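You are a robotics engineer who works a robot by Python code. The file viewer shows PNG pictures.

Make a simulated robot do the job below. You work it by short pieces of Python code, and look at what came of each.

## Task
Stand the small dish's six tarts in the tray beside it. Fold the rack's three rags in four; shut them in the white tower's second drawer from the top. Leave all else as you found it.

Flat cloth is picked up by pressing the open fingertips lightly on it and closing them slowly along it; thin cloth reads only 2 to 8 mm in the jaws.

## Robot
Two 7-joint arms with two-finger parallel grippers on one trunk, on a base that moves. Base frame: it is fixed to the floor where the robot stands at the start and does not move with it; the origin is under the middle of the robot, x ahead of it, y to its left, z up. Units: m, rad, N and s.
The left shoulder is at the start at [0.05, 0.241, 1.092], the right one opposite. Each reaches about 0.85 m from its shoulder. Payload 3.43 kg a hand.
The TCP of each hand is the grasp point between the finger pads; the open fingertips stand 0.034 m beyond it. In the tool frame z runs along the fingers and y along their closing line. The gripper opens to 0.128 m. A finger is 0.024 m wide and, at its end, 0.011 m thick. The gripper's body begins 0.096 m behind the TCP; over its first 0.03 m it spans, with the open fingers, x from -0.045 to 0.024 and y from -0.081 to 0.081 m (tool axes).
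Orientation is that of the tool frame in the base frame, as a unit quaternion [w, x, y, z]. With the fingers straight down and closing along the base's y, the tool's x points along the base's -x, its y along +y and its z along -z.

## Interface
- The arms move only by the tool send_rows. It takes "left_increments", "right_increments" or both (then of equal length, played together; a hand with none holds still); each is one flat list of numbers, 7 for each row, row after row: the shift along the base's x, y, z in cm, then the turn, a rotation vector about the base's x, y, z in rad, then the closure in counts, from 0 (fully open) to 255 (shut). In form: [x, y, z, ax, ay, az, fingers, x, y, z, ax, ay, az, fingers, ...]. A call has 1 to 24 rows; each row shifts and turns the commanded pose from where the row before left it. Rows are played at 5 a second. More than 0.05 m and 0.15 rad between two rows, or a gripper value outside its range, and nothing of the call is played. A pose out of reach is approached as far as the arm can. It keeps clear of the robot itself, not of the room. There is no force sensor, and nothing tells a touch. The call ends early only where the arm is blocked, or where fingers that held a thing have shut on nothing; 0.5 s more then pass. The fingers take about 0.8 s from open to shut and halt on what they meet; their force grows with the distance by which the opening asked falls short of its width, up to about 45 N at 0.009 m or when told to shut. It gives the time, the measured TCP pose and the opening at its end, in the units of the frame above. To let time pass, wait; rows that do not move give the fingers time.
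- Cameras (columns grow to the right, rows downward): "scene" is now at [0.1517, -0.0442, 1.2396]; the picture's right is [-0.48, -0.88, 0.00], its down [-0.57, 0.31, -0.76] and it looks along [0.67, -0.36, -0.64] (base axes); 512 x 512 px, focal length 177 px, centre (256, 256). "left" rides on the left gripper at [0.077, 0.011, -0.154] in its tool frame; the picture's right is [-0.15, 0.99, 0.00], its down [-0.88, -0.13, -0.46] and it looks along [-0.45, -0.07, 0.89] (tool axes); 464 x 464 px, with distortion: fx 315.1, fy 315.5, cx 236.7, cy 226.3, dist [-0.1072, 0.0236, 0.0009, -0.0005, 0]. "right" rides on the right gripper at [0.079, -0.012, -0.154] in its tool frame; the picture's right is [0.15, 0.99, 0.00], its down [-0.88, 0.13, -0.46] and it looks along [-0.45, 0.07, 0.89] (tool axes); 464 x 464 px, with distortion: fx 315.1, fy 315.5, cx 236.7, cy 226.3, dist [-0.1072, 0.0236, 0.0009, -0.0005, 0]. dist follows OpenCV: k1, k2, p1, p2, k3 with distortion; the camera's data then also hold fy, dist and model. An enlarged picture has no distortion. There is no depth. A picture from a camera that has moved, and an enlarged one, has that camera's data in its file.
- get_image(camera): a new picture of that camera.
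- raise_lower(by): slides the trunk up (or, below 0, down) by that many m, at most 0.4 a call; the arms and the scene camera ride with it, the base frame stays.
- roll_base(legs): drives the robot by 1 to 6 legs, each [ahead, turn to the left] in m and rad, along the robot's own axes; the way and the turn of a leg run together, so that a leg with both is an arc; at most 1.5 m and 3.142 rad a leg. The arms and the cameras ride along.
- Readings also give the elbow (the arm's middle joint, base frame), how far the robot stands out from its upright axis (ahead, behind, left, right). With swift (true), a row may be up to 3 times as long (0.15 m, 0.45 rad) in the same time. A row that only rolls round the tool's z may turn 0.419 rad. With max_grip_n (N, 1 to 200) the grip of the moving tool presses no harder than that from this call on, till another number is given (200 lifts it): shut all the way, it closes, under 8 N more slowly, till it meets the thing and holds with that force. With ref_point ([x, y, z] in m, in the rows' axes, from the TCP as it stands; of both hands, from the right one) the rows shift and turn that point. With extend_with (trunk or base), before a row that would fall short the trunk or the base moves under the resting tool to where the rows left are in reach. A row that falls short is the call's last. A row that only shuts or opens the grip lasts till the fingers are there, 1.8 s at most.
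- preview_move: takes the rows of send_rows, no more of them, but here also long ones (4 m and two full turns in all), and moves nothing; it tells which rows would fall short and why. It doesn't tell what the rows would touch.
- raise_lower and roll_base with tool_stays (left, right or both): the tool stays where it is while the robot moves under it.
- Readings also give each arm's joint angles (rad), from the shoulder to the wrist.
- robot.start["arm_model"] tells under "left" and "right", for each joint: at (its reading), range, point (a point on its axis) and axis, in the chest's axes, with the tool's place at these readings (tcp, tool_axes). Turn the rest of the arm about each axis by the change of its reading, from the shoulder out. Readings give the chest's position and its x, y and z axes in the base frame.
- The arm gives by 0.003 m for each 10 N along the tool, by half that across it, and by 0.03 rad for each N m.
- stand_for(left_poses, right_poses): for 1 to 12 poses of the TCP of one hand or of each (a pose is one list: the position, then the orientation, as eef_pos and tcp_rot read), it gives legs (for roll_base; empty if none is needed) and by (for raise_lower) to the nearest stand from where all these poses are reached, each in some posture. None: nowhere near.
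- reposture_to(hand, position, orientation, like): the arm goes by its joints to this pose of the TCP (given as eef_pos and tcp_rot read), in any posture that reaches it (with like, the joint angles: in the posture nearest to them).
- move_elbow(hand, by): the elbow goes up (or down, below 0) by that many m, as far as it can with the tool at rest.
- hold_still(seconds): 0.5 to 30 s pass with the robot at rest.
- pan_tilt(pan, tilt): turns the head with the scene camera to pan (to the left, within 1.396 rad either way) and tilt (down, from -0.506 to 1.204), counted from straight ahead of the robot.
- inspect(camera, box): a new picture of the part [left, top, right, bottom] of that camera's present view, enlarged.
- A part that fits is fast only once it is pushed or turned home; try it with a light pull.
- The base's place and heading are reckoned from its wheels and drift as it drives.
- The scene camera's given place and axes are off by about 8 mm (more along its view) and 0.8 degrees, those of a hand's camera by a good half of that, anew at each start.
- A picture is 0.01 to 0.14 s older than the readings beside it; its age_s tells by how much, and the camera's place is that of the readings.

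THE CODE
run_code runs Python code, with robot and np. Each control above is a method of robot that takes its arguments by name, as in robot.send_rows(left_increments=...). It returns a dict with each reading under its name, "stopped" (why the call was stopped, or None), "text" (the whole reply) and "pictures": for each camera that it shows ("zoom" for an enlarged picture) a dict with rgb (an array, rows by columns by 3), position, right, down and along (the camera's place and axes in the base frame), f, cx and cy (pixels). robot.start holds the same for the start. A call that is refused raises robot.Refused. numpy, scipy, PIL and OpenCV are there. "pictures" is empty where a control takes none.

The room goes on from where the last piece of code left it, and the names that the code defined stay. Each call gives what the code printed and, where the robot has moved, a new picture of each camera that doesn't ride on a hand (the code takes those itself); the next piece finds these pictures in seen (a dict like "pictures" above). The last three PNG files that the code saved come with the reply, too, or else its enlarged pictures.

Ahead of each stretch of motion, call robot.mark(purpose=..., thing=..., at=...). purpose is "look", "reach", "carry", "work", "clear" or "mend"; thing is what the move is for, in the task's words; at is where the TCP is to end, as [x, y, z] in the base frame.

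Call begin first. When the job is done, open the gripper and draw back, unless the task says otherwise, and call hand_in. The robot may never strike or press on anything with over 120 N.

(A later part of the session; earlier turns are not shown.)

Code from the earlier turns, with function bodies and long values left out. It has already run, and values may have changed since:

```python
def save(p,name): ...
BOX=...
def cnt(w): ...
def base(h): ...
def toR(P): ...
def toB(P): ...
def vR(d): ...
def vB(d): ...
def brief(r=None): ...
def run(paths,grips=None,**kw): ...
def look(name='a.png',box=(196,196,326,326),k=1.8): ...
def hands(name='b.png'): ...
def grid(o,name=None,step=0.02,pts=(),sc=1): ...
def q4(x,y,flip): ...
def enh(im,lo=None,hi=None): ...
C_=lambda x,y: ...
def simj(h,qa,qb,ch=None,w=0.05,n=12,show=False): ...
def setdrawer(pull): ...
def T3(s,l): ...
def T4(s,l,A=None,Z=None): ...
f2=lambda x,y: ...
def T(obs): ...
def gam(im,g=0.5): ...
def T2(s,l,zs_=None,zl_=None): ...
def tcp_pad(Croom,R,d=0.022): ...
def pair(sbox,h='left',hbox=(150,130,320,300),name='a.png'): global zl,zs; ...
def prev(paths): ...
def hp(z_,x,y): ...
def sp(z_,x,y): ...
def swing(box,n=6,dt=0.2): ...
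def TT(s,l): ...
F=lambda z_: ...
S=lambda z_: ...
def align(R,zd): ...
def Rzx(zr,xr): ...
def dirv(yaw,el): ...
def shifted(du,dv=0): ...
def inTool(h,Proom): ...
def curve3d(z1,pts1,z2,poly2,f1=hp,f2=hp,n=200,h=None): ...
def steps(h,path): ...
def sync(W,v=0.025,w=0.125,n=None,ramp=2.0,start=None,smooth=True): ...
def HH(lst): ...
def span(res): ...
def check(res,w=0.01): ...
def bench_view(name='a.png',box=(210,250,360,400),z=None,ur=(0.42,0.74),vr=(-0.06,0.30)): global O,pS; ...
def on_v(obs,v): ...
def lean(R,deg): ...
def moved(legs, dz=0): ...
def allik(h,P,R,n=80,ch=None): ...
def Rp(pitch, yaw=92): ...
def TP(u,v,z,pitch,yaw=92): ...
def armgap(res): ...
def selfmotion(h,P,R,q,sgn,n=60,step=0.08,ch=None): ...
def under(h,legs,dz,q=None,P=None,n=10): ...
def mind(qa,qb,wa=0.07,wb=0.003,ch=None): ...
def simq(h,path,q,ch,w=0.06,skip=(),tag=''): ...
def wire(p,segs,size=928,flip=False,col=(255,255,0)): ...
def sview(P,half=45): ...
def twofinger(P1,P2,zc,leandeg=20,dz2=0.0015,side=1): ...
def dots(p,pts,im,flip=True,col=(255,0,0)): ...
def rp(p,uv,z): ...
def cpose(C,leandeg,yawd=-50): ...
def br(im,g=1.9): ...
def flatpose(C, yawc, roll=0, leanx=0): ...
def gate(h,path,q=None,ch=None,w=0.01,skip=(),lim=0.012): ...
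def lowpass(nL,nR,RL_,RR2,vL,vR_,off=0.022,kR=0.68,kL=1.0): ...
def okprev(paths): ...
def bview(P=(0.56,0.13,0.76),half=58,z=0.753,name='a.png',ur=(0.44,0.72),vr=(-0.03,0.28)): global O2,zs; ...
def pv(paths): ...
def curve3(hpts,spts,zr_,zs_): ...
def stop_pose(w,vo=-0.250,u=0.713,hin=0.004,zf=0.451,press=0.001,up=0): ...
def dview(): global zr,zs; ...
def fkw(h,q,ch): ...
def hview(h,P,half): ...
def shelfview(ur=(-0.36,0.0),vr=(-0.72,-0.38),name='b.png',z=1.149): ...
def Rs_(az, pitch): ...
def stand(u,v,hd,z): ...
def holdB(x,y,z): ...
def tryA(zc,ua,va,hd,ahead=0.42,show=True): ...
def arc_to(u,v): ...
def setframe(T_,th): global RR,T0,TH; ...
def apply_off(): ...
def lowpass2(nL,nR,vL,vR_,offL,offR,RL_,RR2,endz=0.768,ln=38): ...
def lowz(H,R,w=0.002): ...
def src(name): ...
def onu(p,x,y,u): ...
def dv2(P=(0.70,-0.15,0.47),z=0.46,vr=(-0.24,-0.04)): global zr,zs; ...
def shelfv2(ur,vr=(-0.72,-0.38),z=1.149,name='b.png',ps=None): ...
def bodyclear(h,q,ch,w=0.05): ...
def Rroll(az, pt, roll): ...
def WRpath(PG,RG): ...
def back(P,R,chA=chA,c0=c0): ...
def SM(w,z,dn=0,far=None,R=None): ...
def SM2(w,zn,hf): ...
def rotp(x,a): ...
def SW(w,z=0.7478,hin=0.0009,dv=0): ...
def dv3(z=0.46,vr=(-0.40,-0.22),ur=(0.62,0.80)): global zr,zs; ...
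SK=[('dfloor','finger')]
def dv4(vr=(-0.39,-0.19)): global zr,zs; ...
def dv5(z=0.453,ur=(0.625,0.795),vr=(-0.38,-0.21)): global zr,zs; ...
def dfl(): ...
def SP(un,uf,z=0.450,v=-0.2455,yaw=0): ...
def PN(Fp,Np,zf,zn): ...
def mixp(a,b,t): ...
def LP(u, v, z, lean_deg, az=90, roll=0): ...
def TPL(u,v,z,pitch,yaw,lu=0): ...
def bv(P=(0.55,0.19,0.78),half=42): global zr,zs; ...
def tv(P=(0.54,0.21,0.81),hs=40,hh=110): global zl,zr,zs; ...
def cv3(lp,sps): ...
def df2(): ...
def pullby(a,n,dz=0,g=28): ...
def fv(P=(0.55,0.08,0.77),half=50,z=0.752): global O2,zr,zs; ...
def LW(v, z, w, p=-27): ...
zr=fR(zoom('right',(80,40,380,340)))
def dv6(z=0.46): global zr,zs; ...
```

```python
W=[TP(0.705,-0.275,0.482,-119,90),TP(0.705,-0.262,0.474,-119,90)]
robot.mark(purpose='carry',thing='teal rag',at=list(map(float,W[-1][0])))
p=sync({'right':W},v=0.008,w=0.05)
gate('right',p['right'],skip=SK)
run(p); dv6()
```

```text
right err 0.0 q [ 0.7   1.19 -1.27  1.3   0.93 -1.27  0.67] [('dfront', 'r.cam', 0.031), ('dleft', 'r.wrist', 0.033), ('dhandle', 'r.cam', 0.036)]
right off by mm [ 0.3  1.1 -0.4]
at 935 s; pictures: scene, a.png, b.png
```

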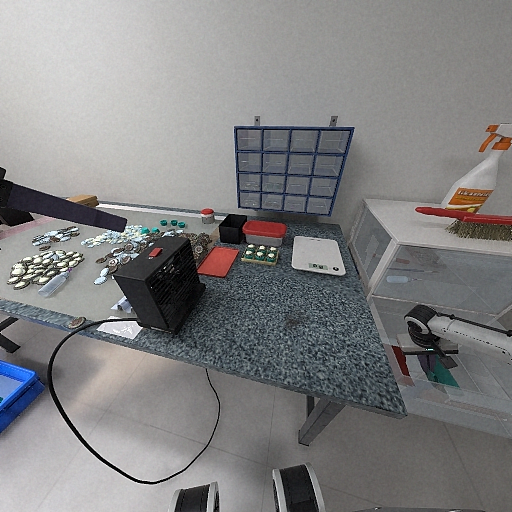

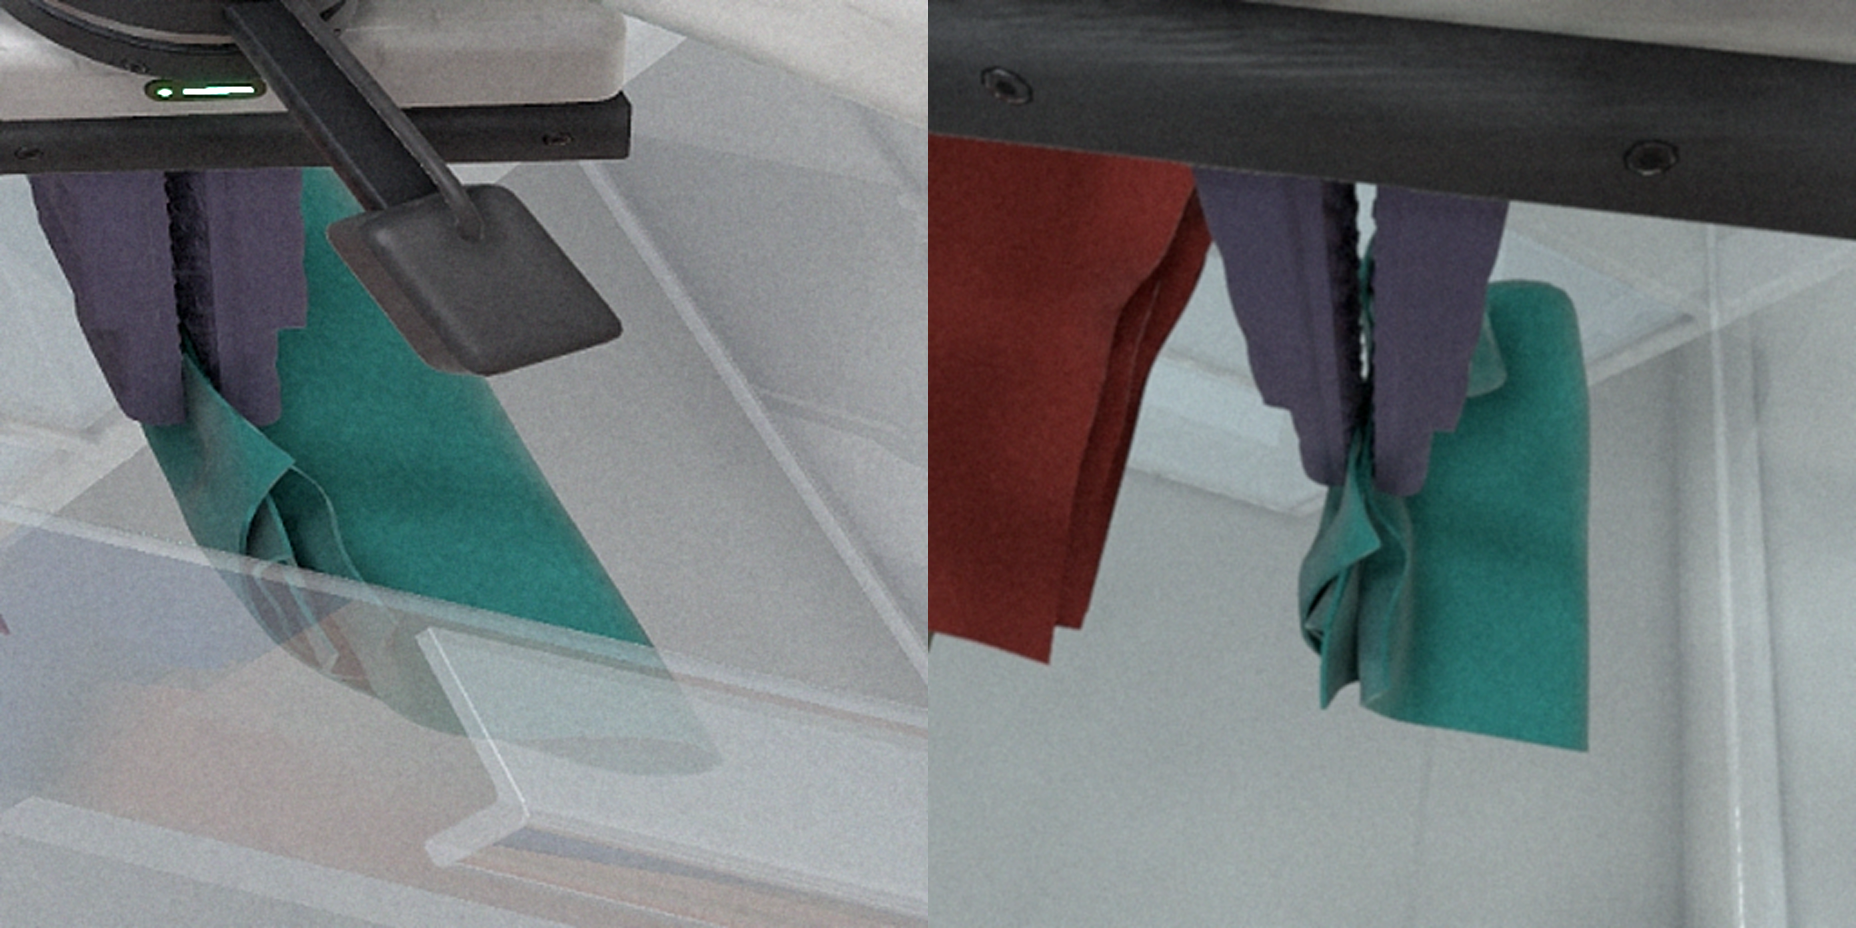

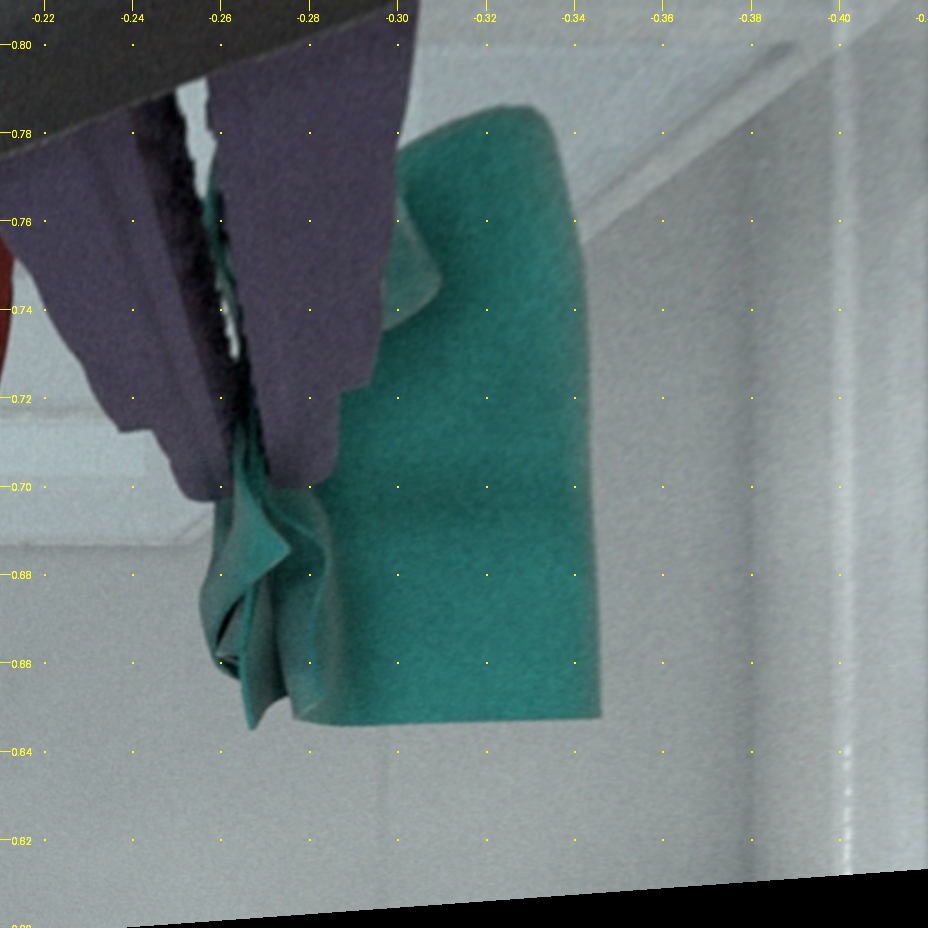

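```python
print(src('sview')); print(src('hview'))
z1=sview((0.675,-0.275,0.475),16)
z2=hview('right',(0.70,-0.275,0.475),75)
save(br(np.hstack([S(z1),F(z2)]),1.5),'a.png')
print(toR(z1['position']) if 'position' in z1 else z1.keys(), toR(z2['position']))
```

```text
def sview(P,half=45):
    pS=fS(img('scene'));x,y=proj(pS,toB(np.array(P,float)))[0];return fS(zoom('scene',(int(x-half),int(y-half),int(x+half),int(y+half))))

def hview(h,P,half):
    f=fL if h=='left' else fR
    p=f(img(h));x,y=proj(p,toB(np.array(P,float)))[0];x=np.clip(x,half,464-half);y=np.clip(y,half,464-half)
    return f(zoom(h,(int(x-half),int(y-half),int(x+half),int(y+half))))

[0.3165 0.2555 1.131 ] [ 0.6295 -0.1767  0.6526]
at 935 s; pictures: a.png
```

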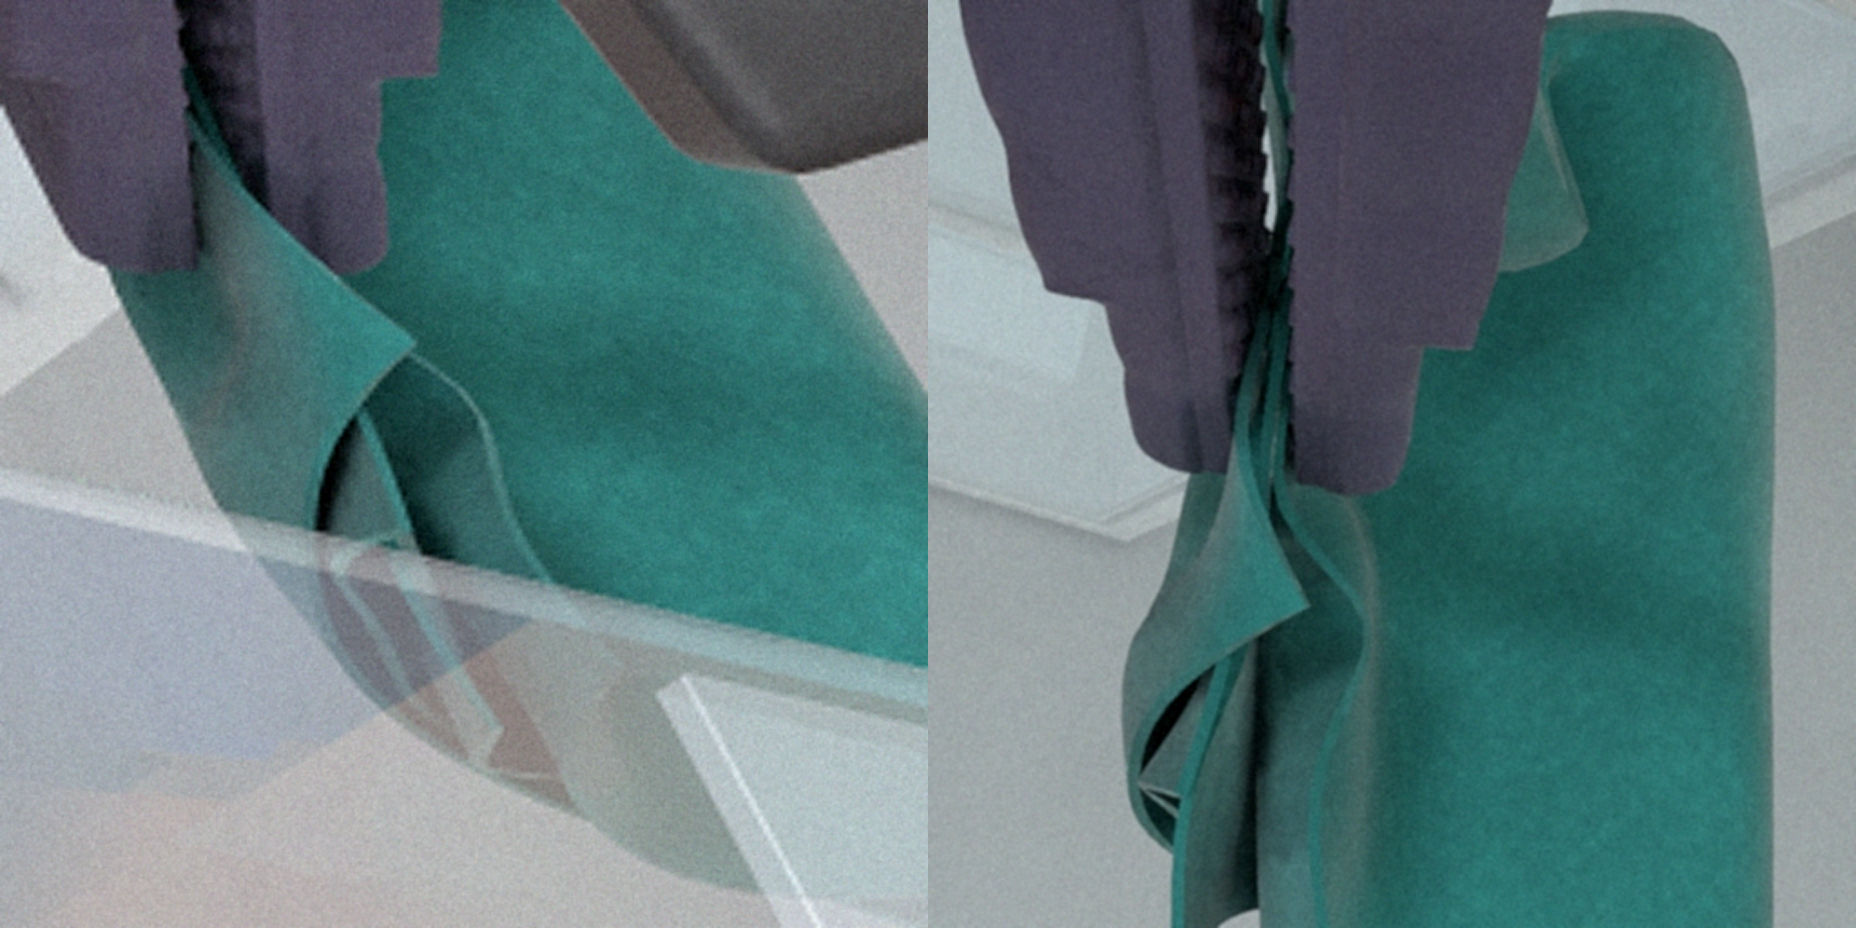

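```python
W=[TP(0.705,-0.250,0.464,-119,90)]
robot.mark(purpose='carry',thing='teal rag',at=list(map(float,W[-1][0])))
p=sync({'right':W},v=0.006,w=0.05)
gate('right',p['right'],skip=SK)
run(p); dv6()
z1=sview((0.675,-0.26,0.47),18)
z2=hview('right',(0.69,-0.26,0.47),90)
save(br(np.hstack([S(z1),F(z2)]),1.5),'c.png')
```

```text
right err 0.0 q [ 0.69  1.16 -1.27  1.29  0.91 -1.28  0.7 ] [('dleft', 'r.wrist', 0.017), ('dleft', 'r.fore', 0.025), ('dfront', 'r.cam', 0.031)]
at 936 s; pictures: scene, a.png, b.png, c.png
```

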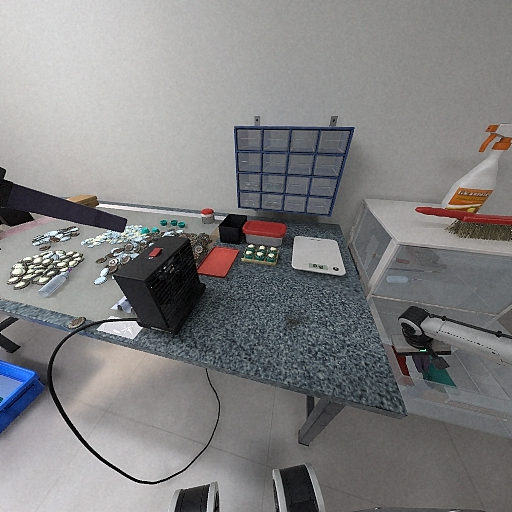

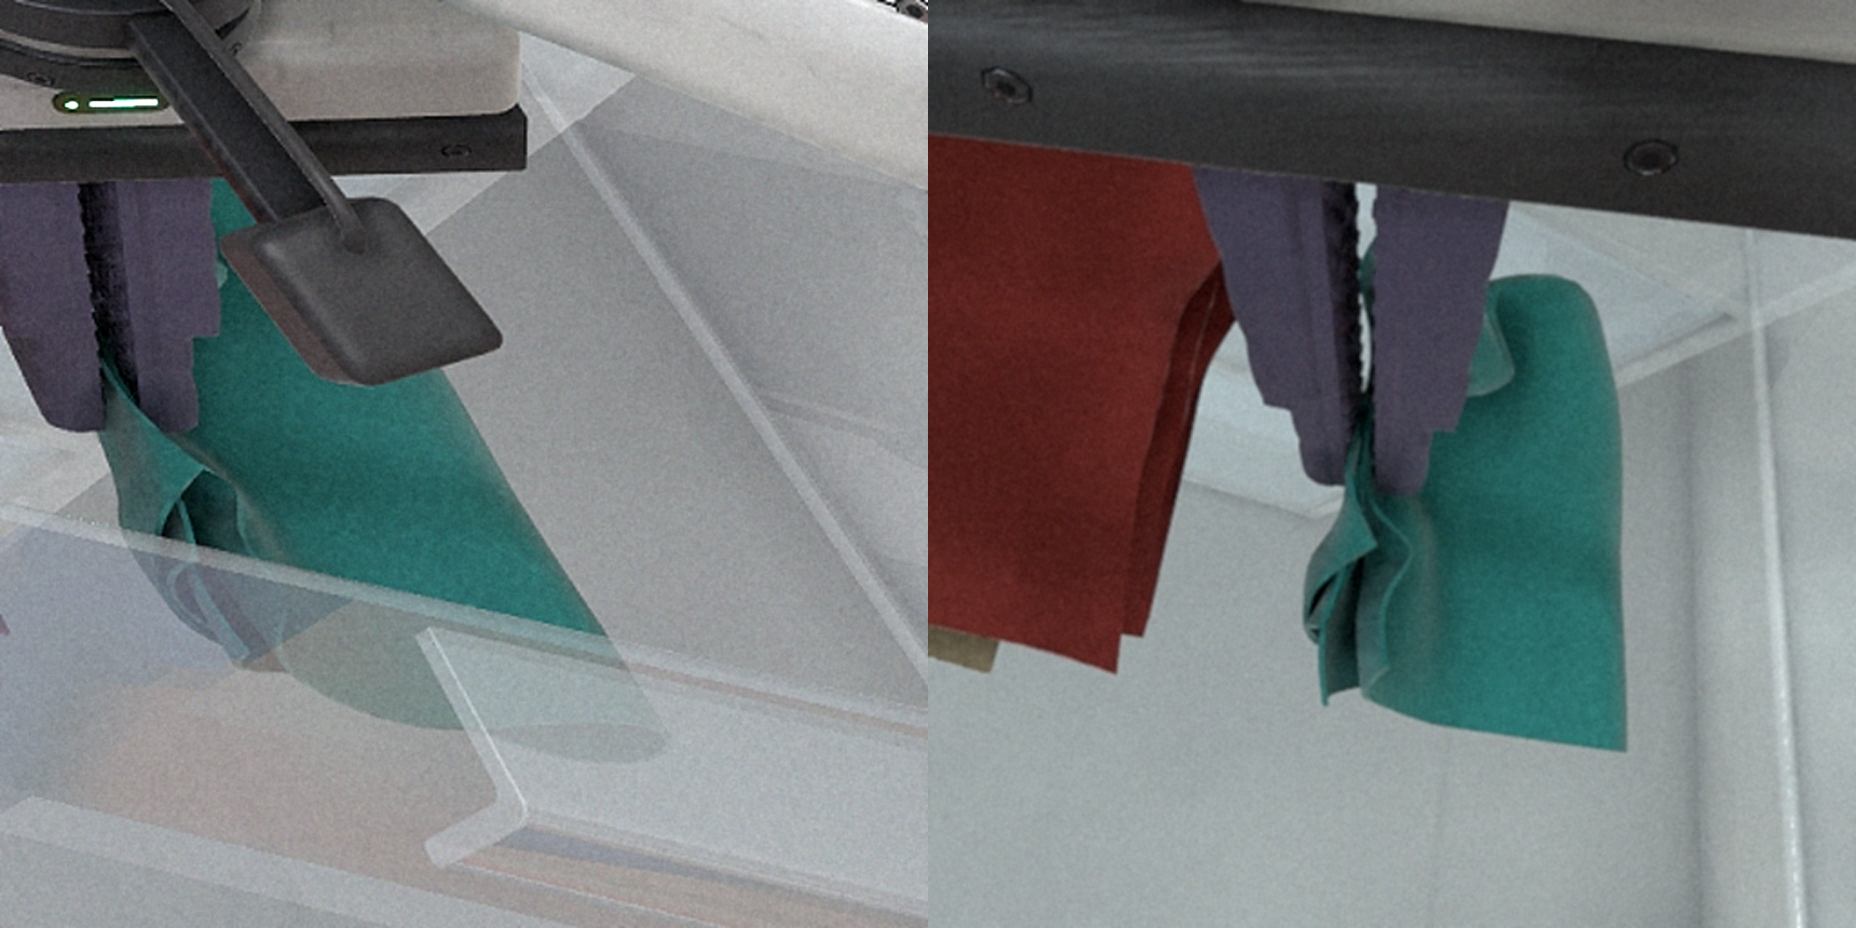

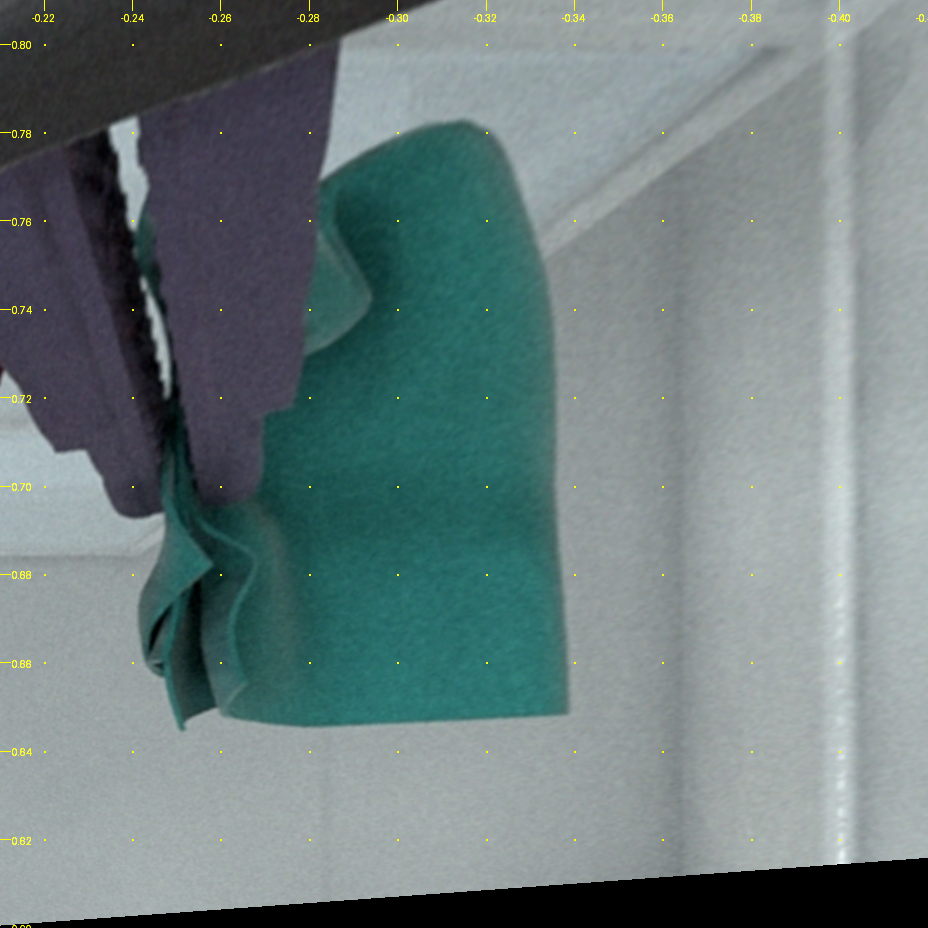

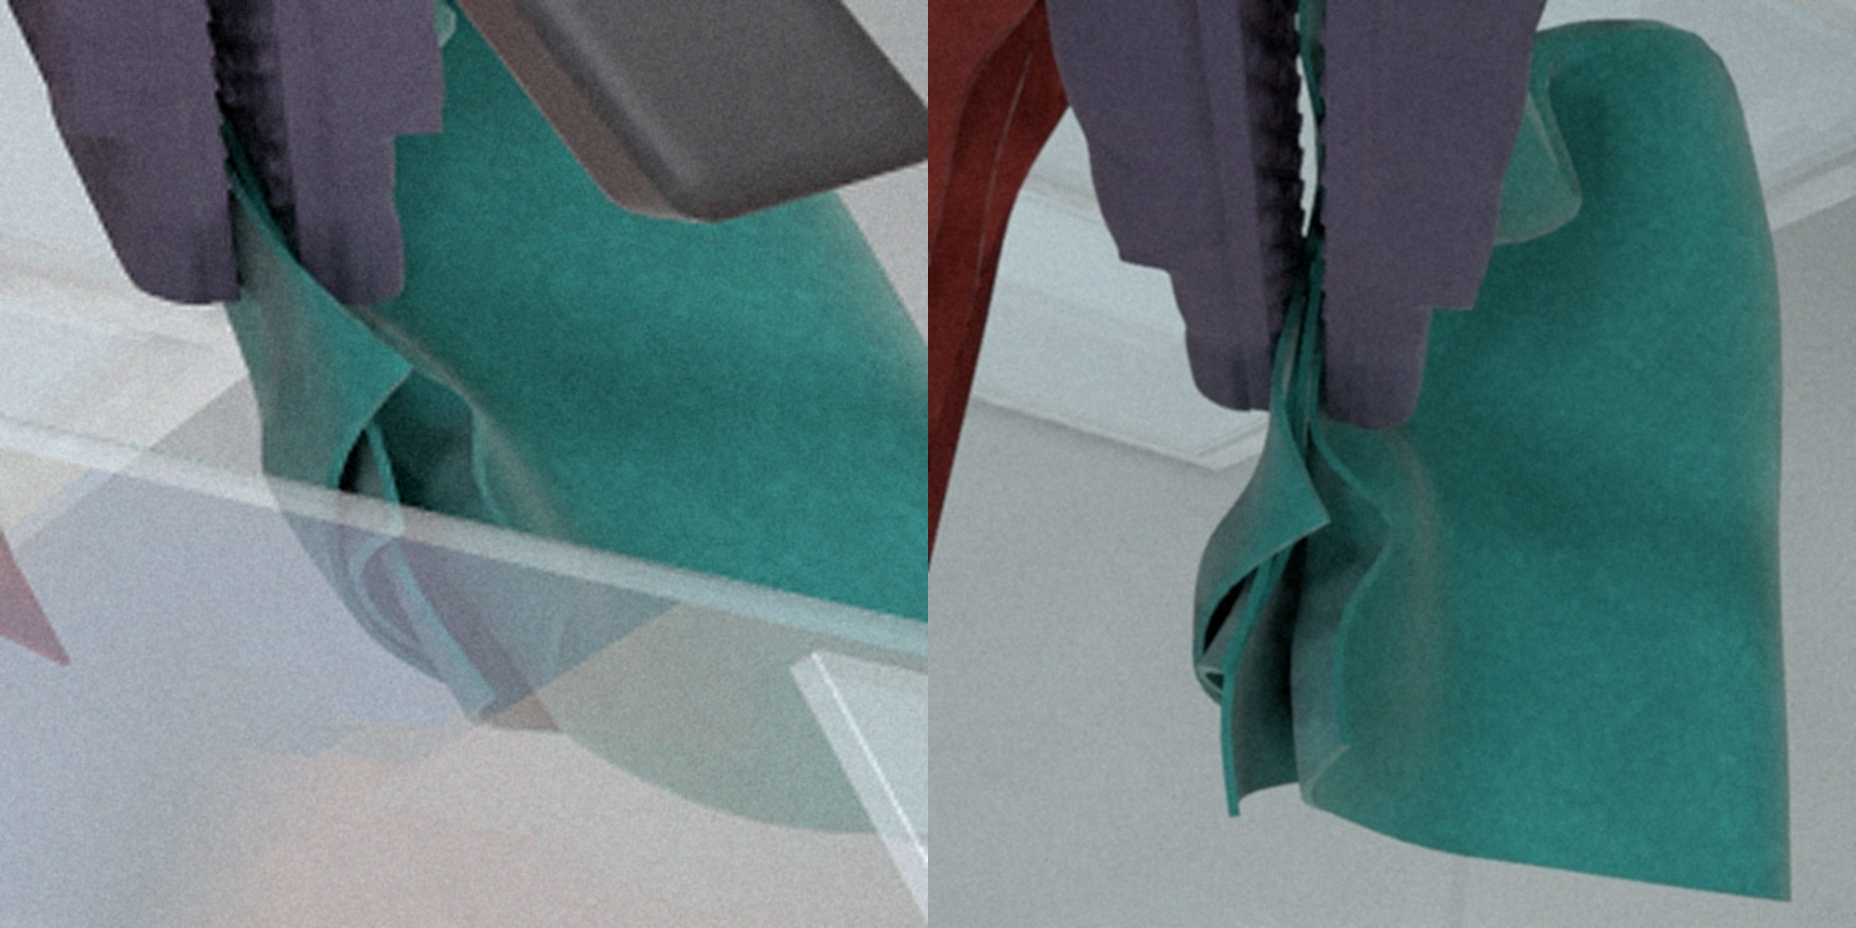

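```python
print(src('T')); print(src('S')); print(src('F')); print(src('sp')); print(src('hp')); print(src('cnt'))
```

```text
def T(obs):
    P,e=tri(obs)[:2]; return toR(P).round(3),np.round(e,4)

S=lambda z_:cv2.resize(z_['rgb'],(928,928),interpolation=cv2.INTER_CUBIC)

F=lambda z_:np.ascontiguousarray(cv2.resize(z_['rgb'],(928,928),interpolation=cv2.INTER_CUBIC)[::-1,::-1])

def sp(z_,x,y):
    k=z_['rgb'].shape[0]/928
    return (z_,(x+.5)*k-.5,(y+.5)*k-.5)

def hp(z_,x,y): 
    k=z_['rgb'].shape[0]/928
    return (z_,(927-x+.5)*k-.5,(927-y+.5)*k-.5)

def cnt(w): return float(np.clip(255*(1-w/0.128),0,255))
at 936 s; pictures: none, as the robot has not moved
```

```python
print('red corner',T([sp(z1,68,665),hp(zr,1117-928,672)]))
print('teal bottom corner',T([sp(z1,412,369),hp(z2,1329-928,523)]))
print('teal 2nd corner',T([sp(z1,490,700),hp(z2,1234-928,814)]))
print('far flap',T([sp(z1,452,28),hp(z2,1580-928,207)]))
Wr=[TP(0.705,-0.2574,0.468,-119,90),TP(0.705,-0.244,0.474,-109,90),TP(0.705,-0.230,0.484,-97,90),TP(0.705,-0.220,0.505,-90,90),TP(0.705,-0.23,0.575,-88,90)]
p=[Wr[0]]+sync({'right':Wr[1:]},v=0.016,w=0.09,start={'right':Wr[0]})['right']
print(len(p)); gate('right',p,w=0.022,skip=SK)
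```

```text
red corner (array([ 0.643, -0.205,  0.462]), array([0.0002, 0.0002]))
teal bottom corner (array([ 0.672, -0.241,  0.494]), array([0.0004, 0.0004]))
teal 2nd corner (array([ 0.643, -0.244,  0.476]), array([0.0001, 0.0001]))
far flap (array([ 0.731, -0.283,  0.476]), array([0.0003, 0.0003]))
13
right err 0.0 q [ 0.69  1.51 -1.06  1.37  1.64 -1.19  0.18] [('dleft', 'r.wrist', 0.026), ('dfront', 'r.cam', 0.031), ('dleft', 'r.fore', 0.033)]
at 936 s; pictures: none, as the robot has not moved
```

```python
Wr=[TP(0.705,-0.2574,0.468,-119,90),TP(0.705,-0.244,0.473,-109,90),TP(0.705,-0.228,0.481,-97,90),TP(0.705,-0.216,0.497,-91,90),TP(0.705,-0.216,0.525,-90,90)]
robot.mark(purpose='clear',thing='teal rag',at=list(map(float,Wr[-1][0])))
p0=base('right')
mid=((p0[0]+Wr[0][0])/2,Wr[0][1])
p=[p0,mid,Wr[0]]+sync({'right':Wr[1:]},v=0.012,w=0.08,start={'right':Wr[0]})['right']
gate('right',p,w=0.022,skip=SK)
run({'right':p},{'right':[cnt(0.014),cnt(0.022)]})
dv4((-0.38,-0.18))
```

```text
right err 0.0 q [ 0.65  1.42 -1.1   1.35  1.55 -1.11  0.25] [('dleft', 'r.wrist', 0.017), ('dleft', 'r.fore', 0.025), ('dfront', 'r.cam', 0.031)]
right off by mm [ 0.9  1.4 -0.8]
at 943 s; pictures: scene, a.png, b.png
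```

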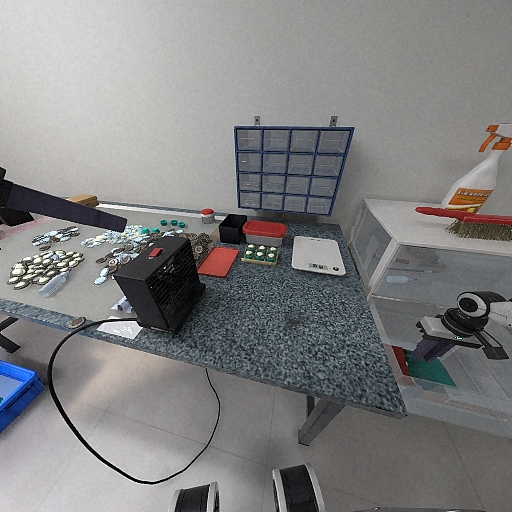

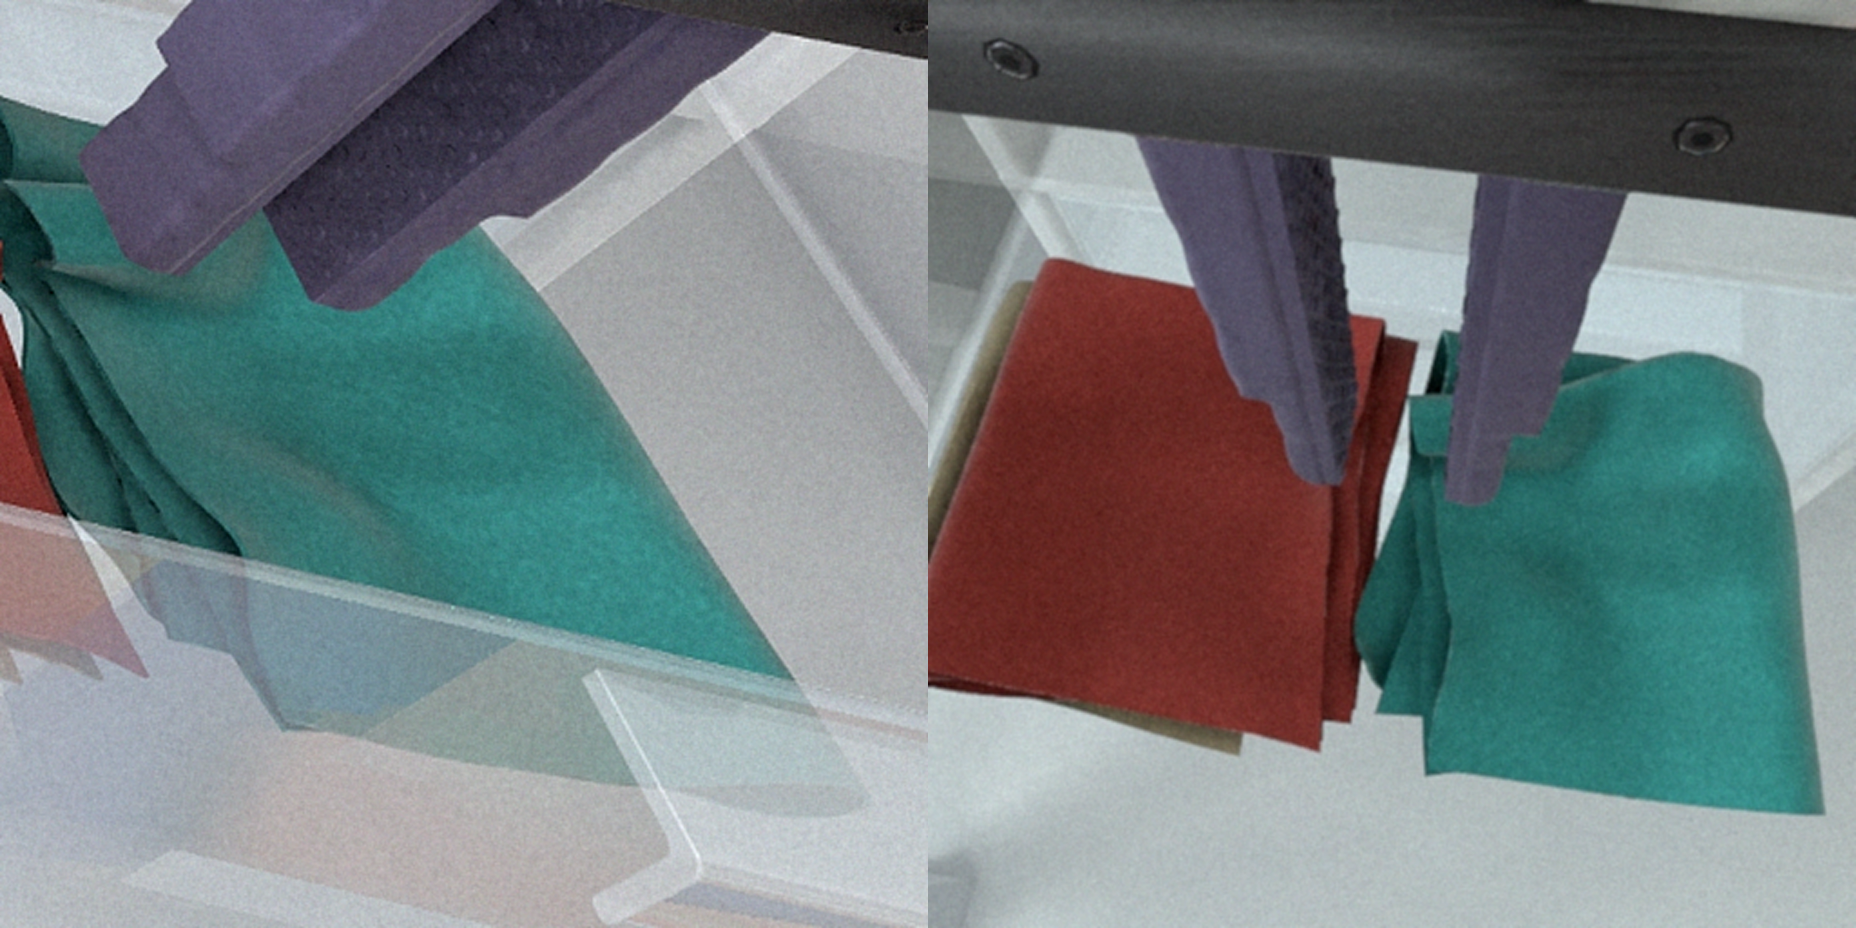

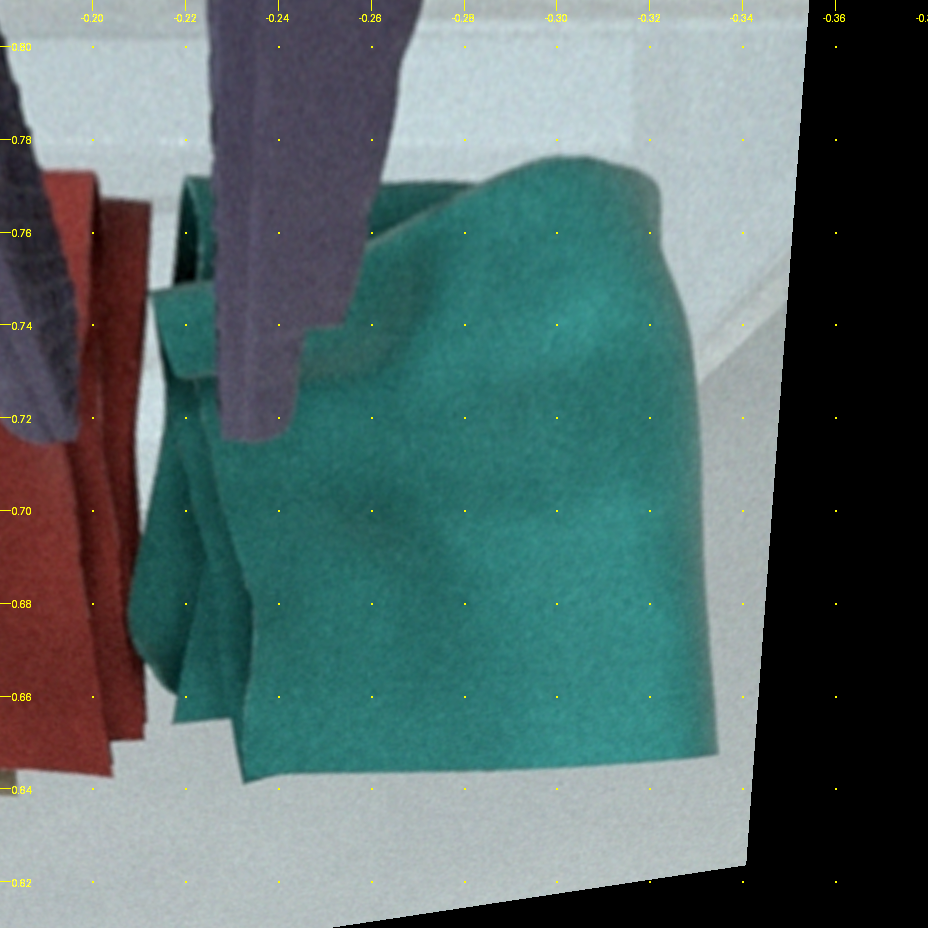

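```python
z1=sview((0.735,-0.235,0.465),13)
z2=hview('right',(0.745,-0.24,0.465),42)
save(br(np.hstack([S(z1),F(z2)]),1.7),'a.png')
z3=sview((0.665,-0.225,0.46),13)
z4=hview('right',(0.67,-0.225,0.46),42)
save(br(np.hstack([S(z3),F(z4)]),1.7),'b.png')
```

```text
at 943 s; pictures: a.png, b.png
```

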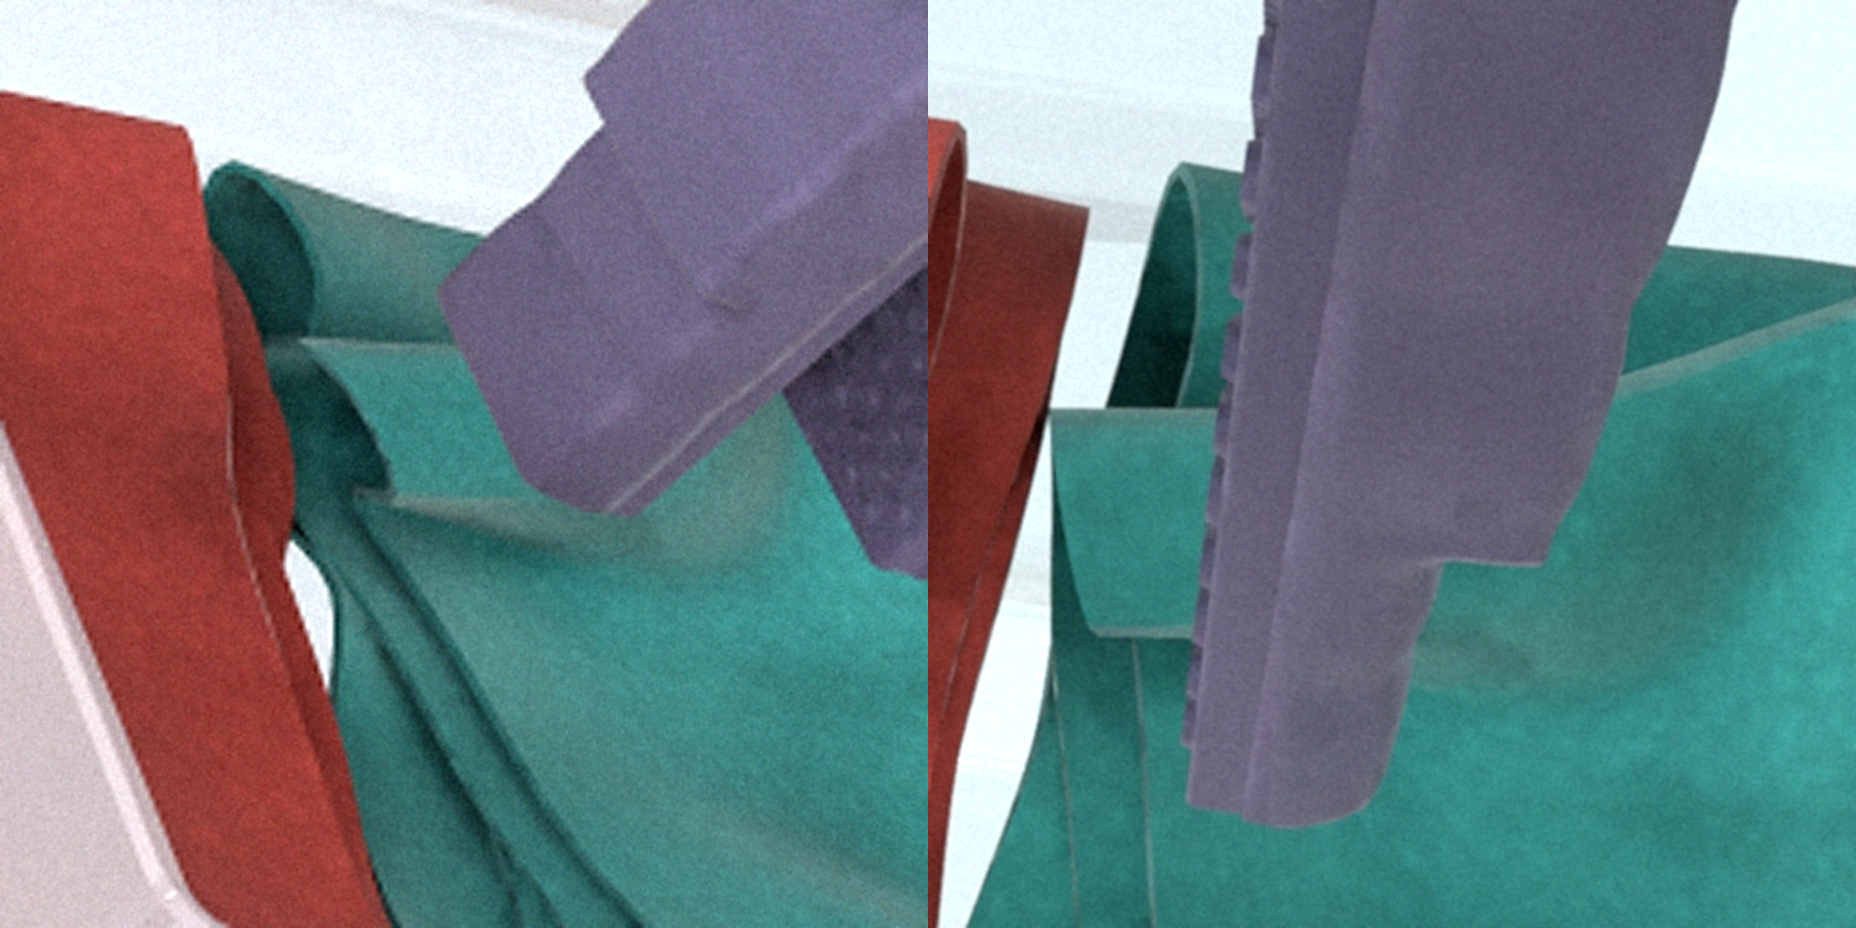

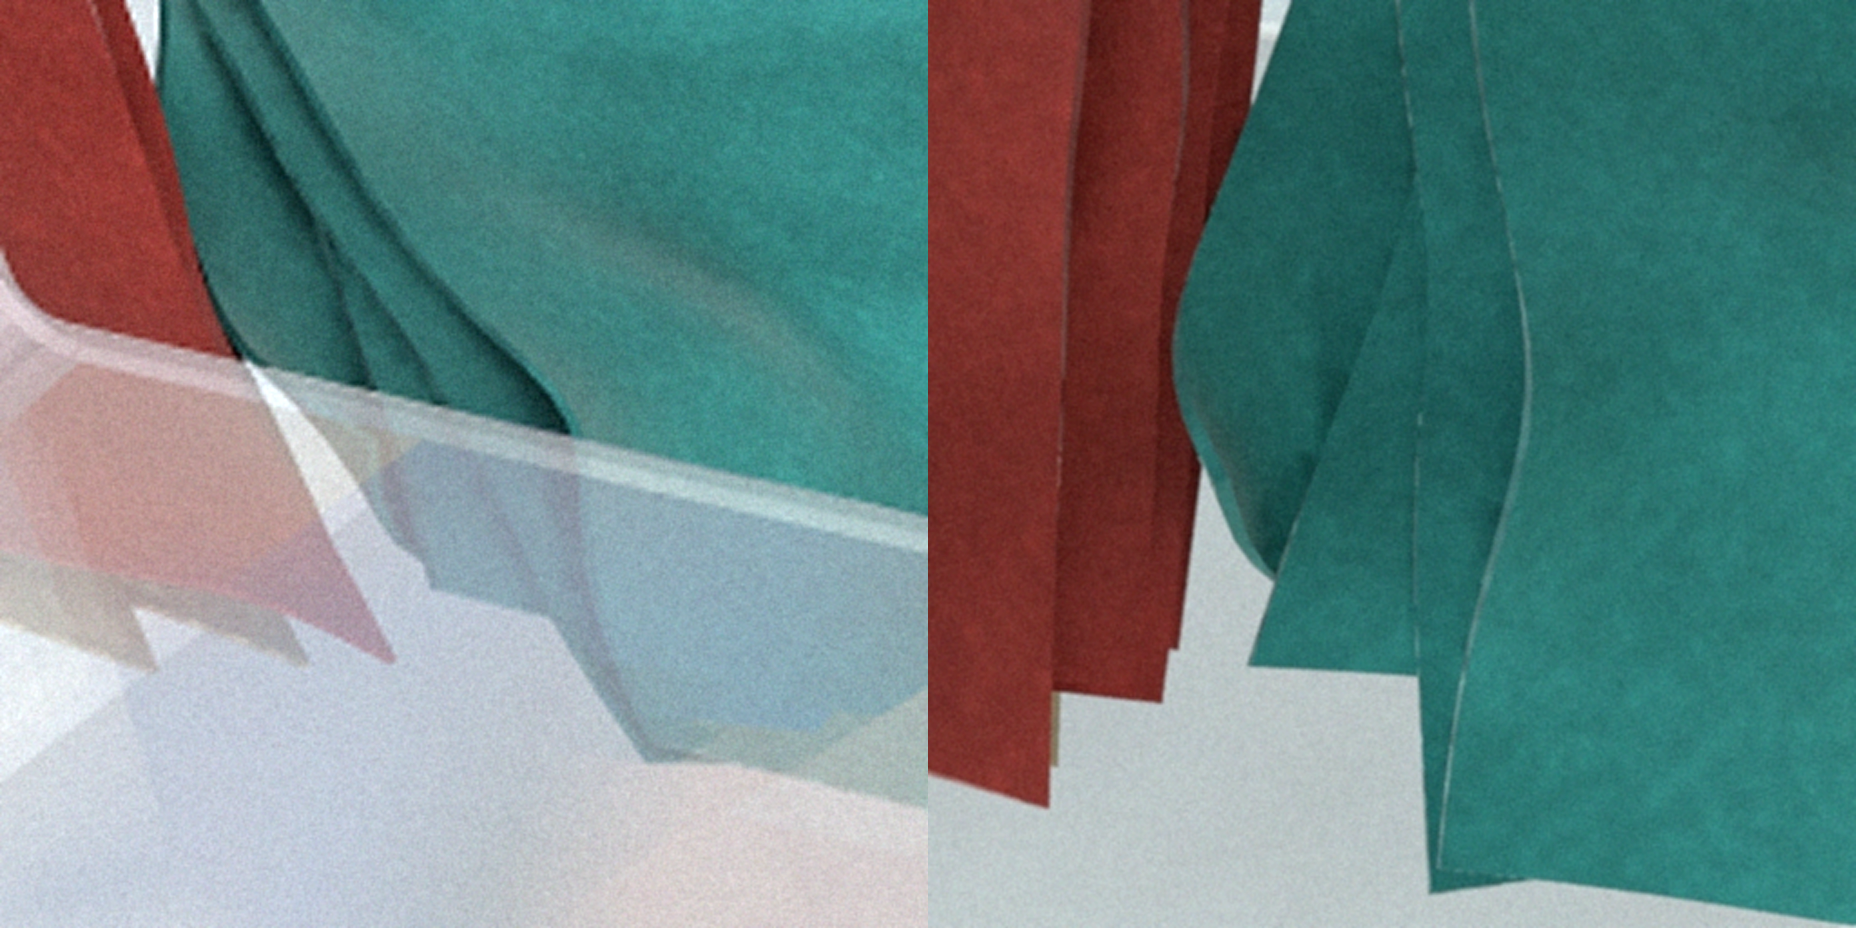

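```python
print('loop far',T([sp(z1,302,340),hp(z2,1050-928,410)]))
print('loop near',T([sp(z1,393,503),hp(z2,1097-928,636)]))
print('lower loop',T([sp(z1,233,162),hp(z2,1185-928,163)]))
print('top near corner',T([sp(z3,660,755),hp(z4,1440-928,868)]))
print('3rd corner',T([sp(z3,432,588),hp(z4,1249-928,664)]))
print('bump',T([sp(z3,555,405),hp(z4,1526-928,380)]))
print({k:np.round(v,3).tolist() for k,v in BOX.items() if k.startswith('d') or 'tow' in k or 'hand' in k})
print(src('armspheres'))
```

```text
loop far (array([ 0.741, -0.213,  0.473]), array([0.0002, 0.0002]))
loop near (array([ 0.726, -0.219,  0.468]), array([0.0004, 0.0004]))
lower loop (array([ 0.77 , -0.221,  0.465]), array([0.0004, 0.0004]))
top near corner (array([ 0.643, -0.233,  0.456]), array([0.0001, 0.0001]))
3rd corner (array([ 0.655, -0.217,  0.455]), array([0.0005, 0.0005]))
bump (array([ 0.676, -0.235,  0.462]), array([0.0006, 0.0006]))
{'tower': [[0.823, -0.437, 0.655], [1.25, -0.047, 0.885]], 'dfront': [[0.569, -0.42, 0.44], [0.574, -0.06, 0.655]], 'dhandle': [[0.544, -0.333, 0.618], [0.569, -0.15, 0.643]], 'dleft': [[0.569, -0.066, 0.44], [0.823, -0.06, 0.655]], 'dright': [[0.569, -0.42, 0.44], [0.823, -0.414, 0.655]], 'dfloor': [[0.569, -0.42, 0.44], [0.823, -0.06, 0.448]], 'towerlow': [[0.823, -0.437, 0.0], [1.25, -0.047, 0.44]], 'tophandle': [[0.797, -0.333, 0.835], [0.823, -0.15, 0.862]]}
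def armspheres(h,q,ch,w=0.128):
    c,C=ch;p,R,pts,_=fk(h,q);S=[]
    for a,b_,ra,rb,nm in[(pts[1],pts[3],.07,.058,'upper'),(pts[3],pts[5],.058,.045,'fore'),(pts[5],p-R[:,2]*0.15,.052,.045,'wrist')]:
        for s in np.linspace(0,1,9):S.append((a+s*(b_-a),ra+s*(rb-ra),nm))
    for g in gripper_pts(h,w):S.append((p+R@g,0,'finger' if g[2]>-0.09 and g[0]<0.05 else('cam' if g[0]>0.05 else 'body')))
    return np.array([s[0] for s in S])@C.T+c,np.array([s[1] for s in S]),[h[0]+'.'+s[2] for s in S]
at 943 s; pictures: none, as the robot has not moved
```

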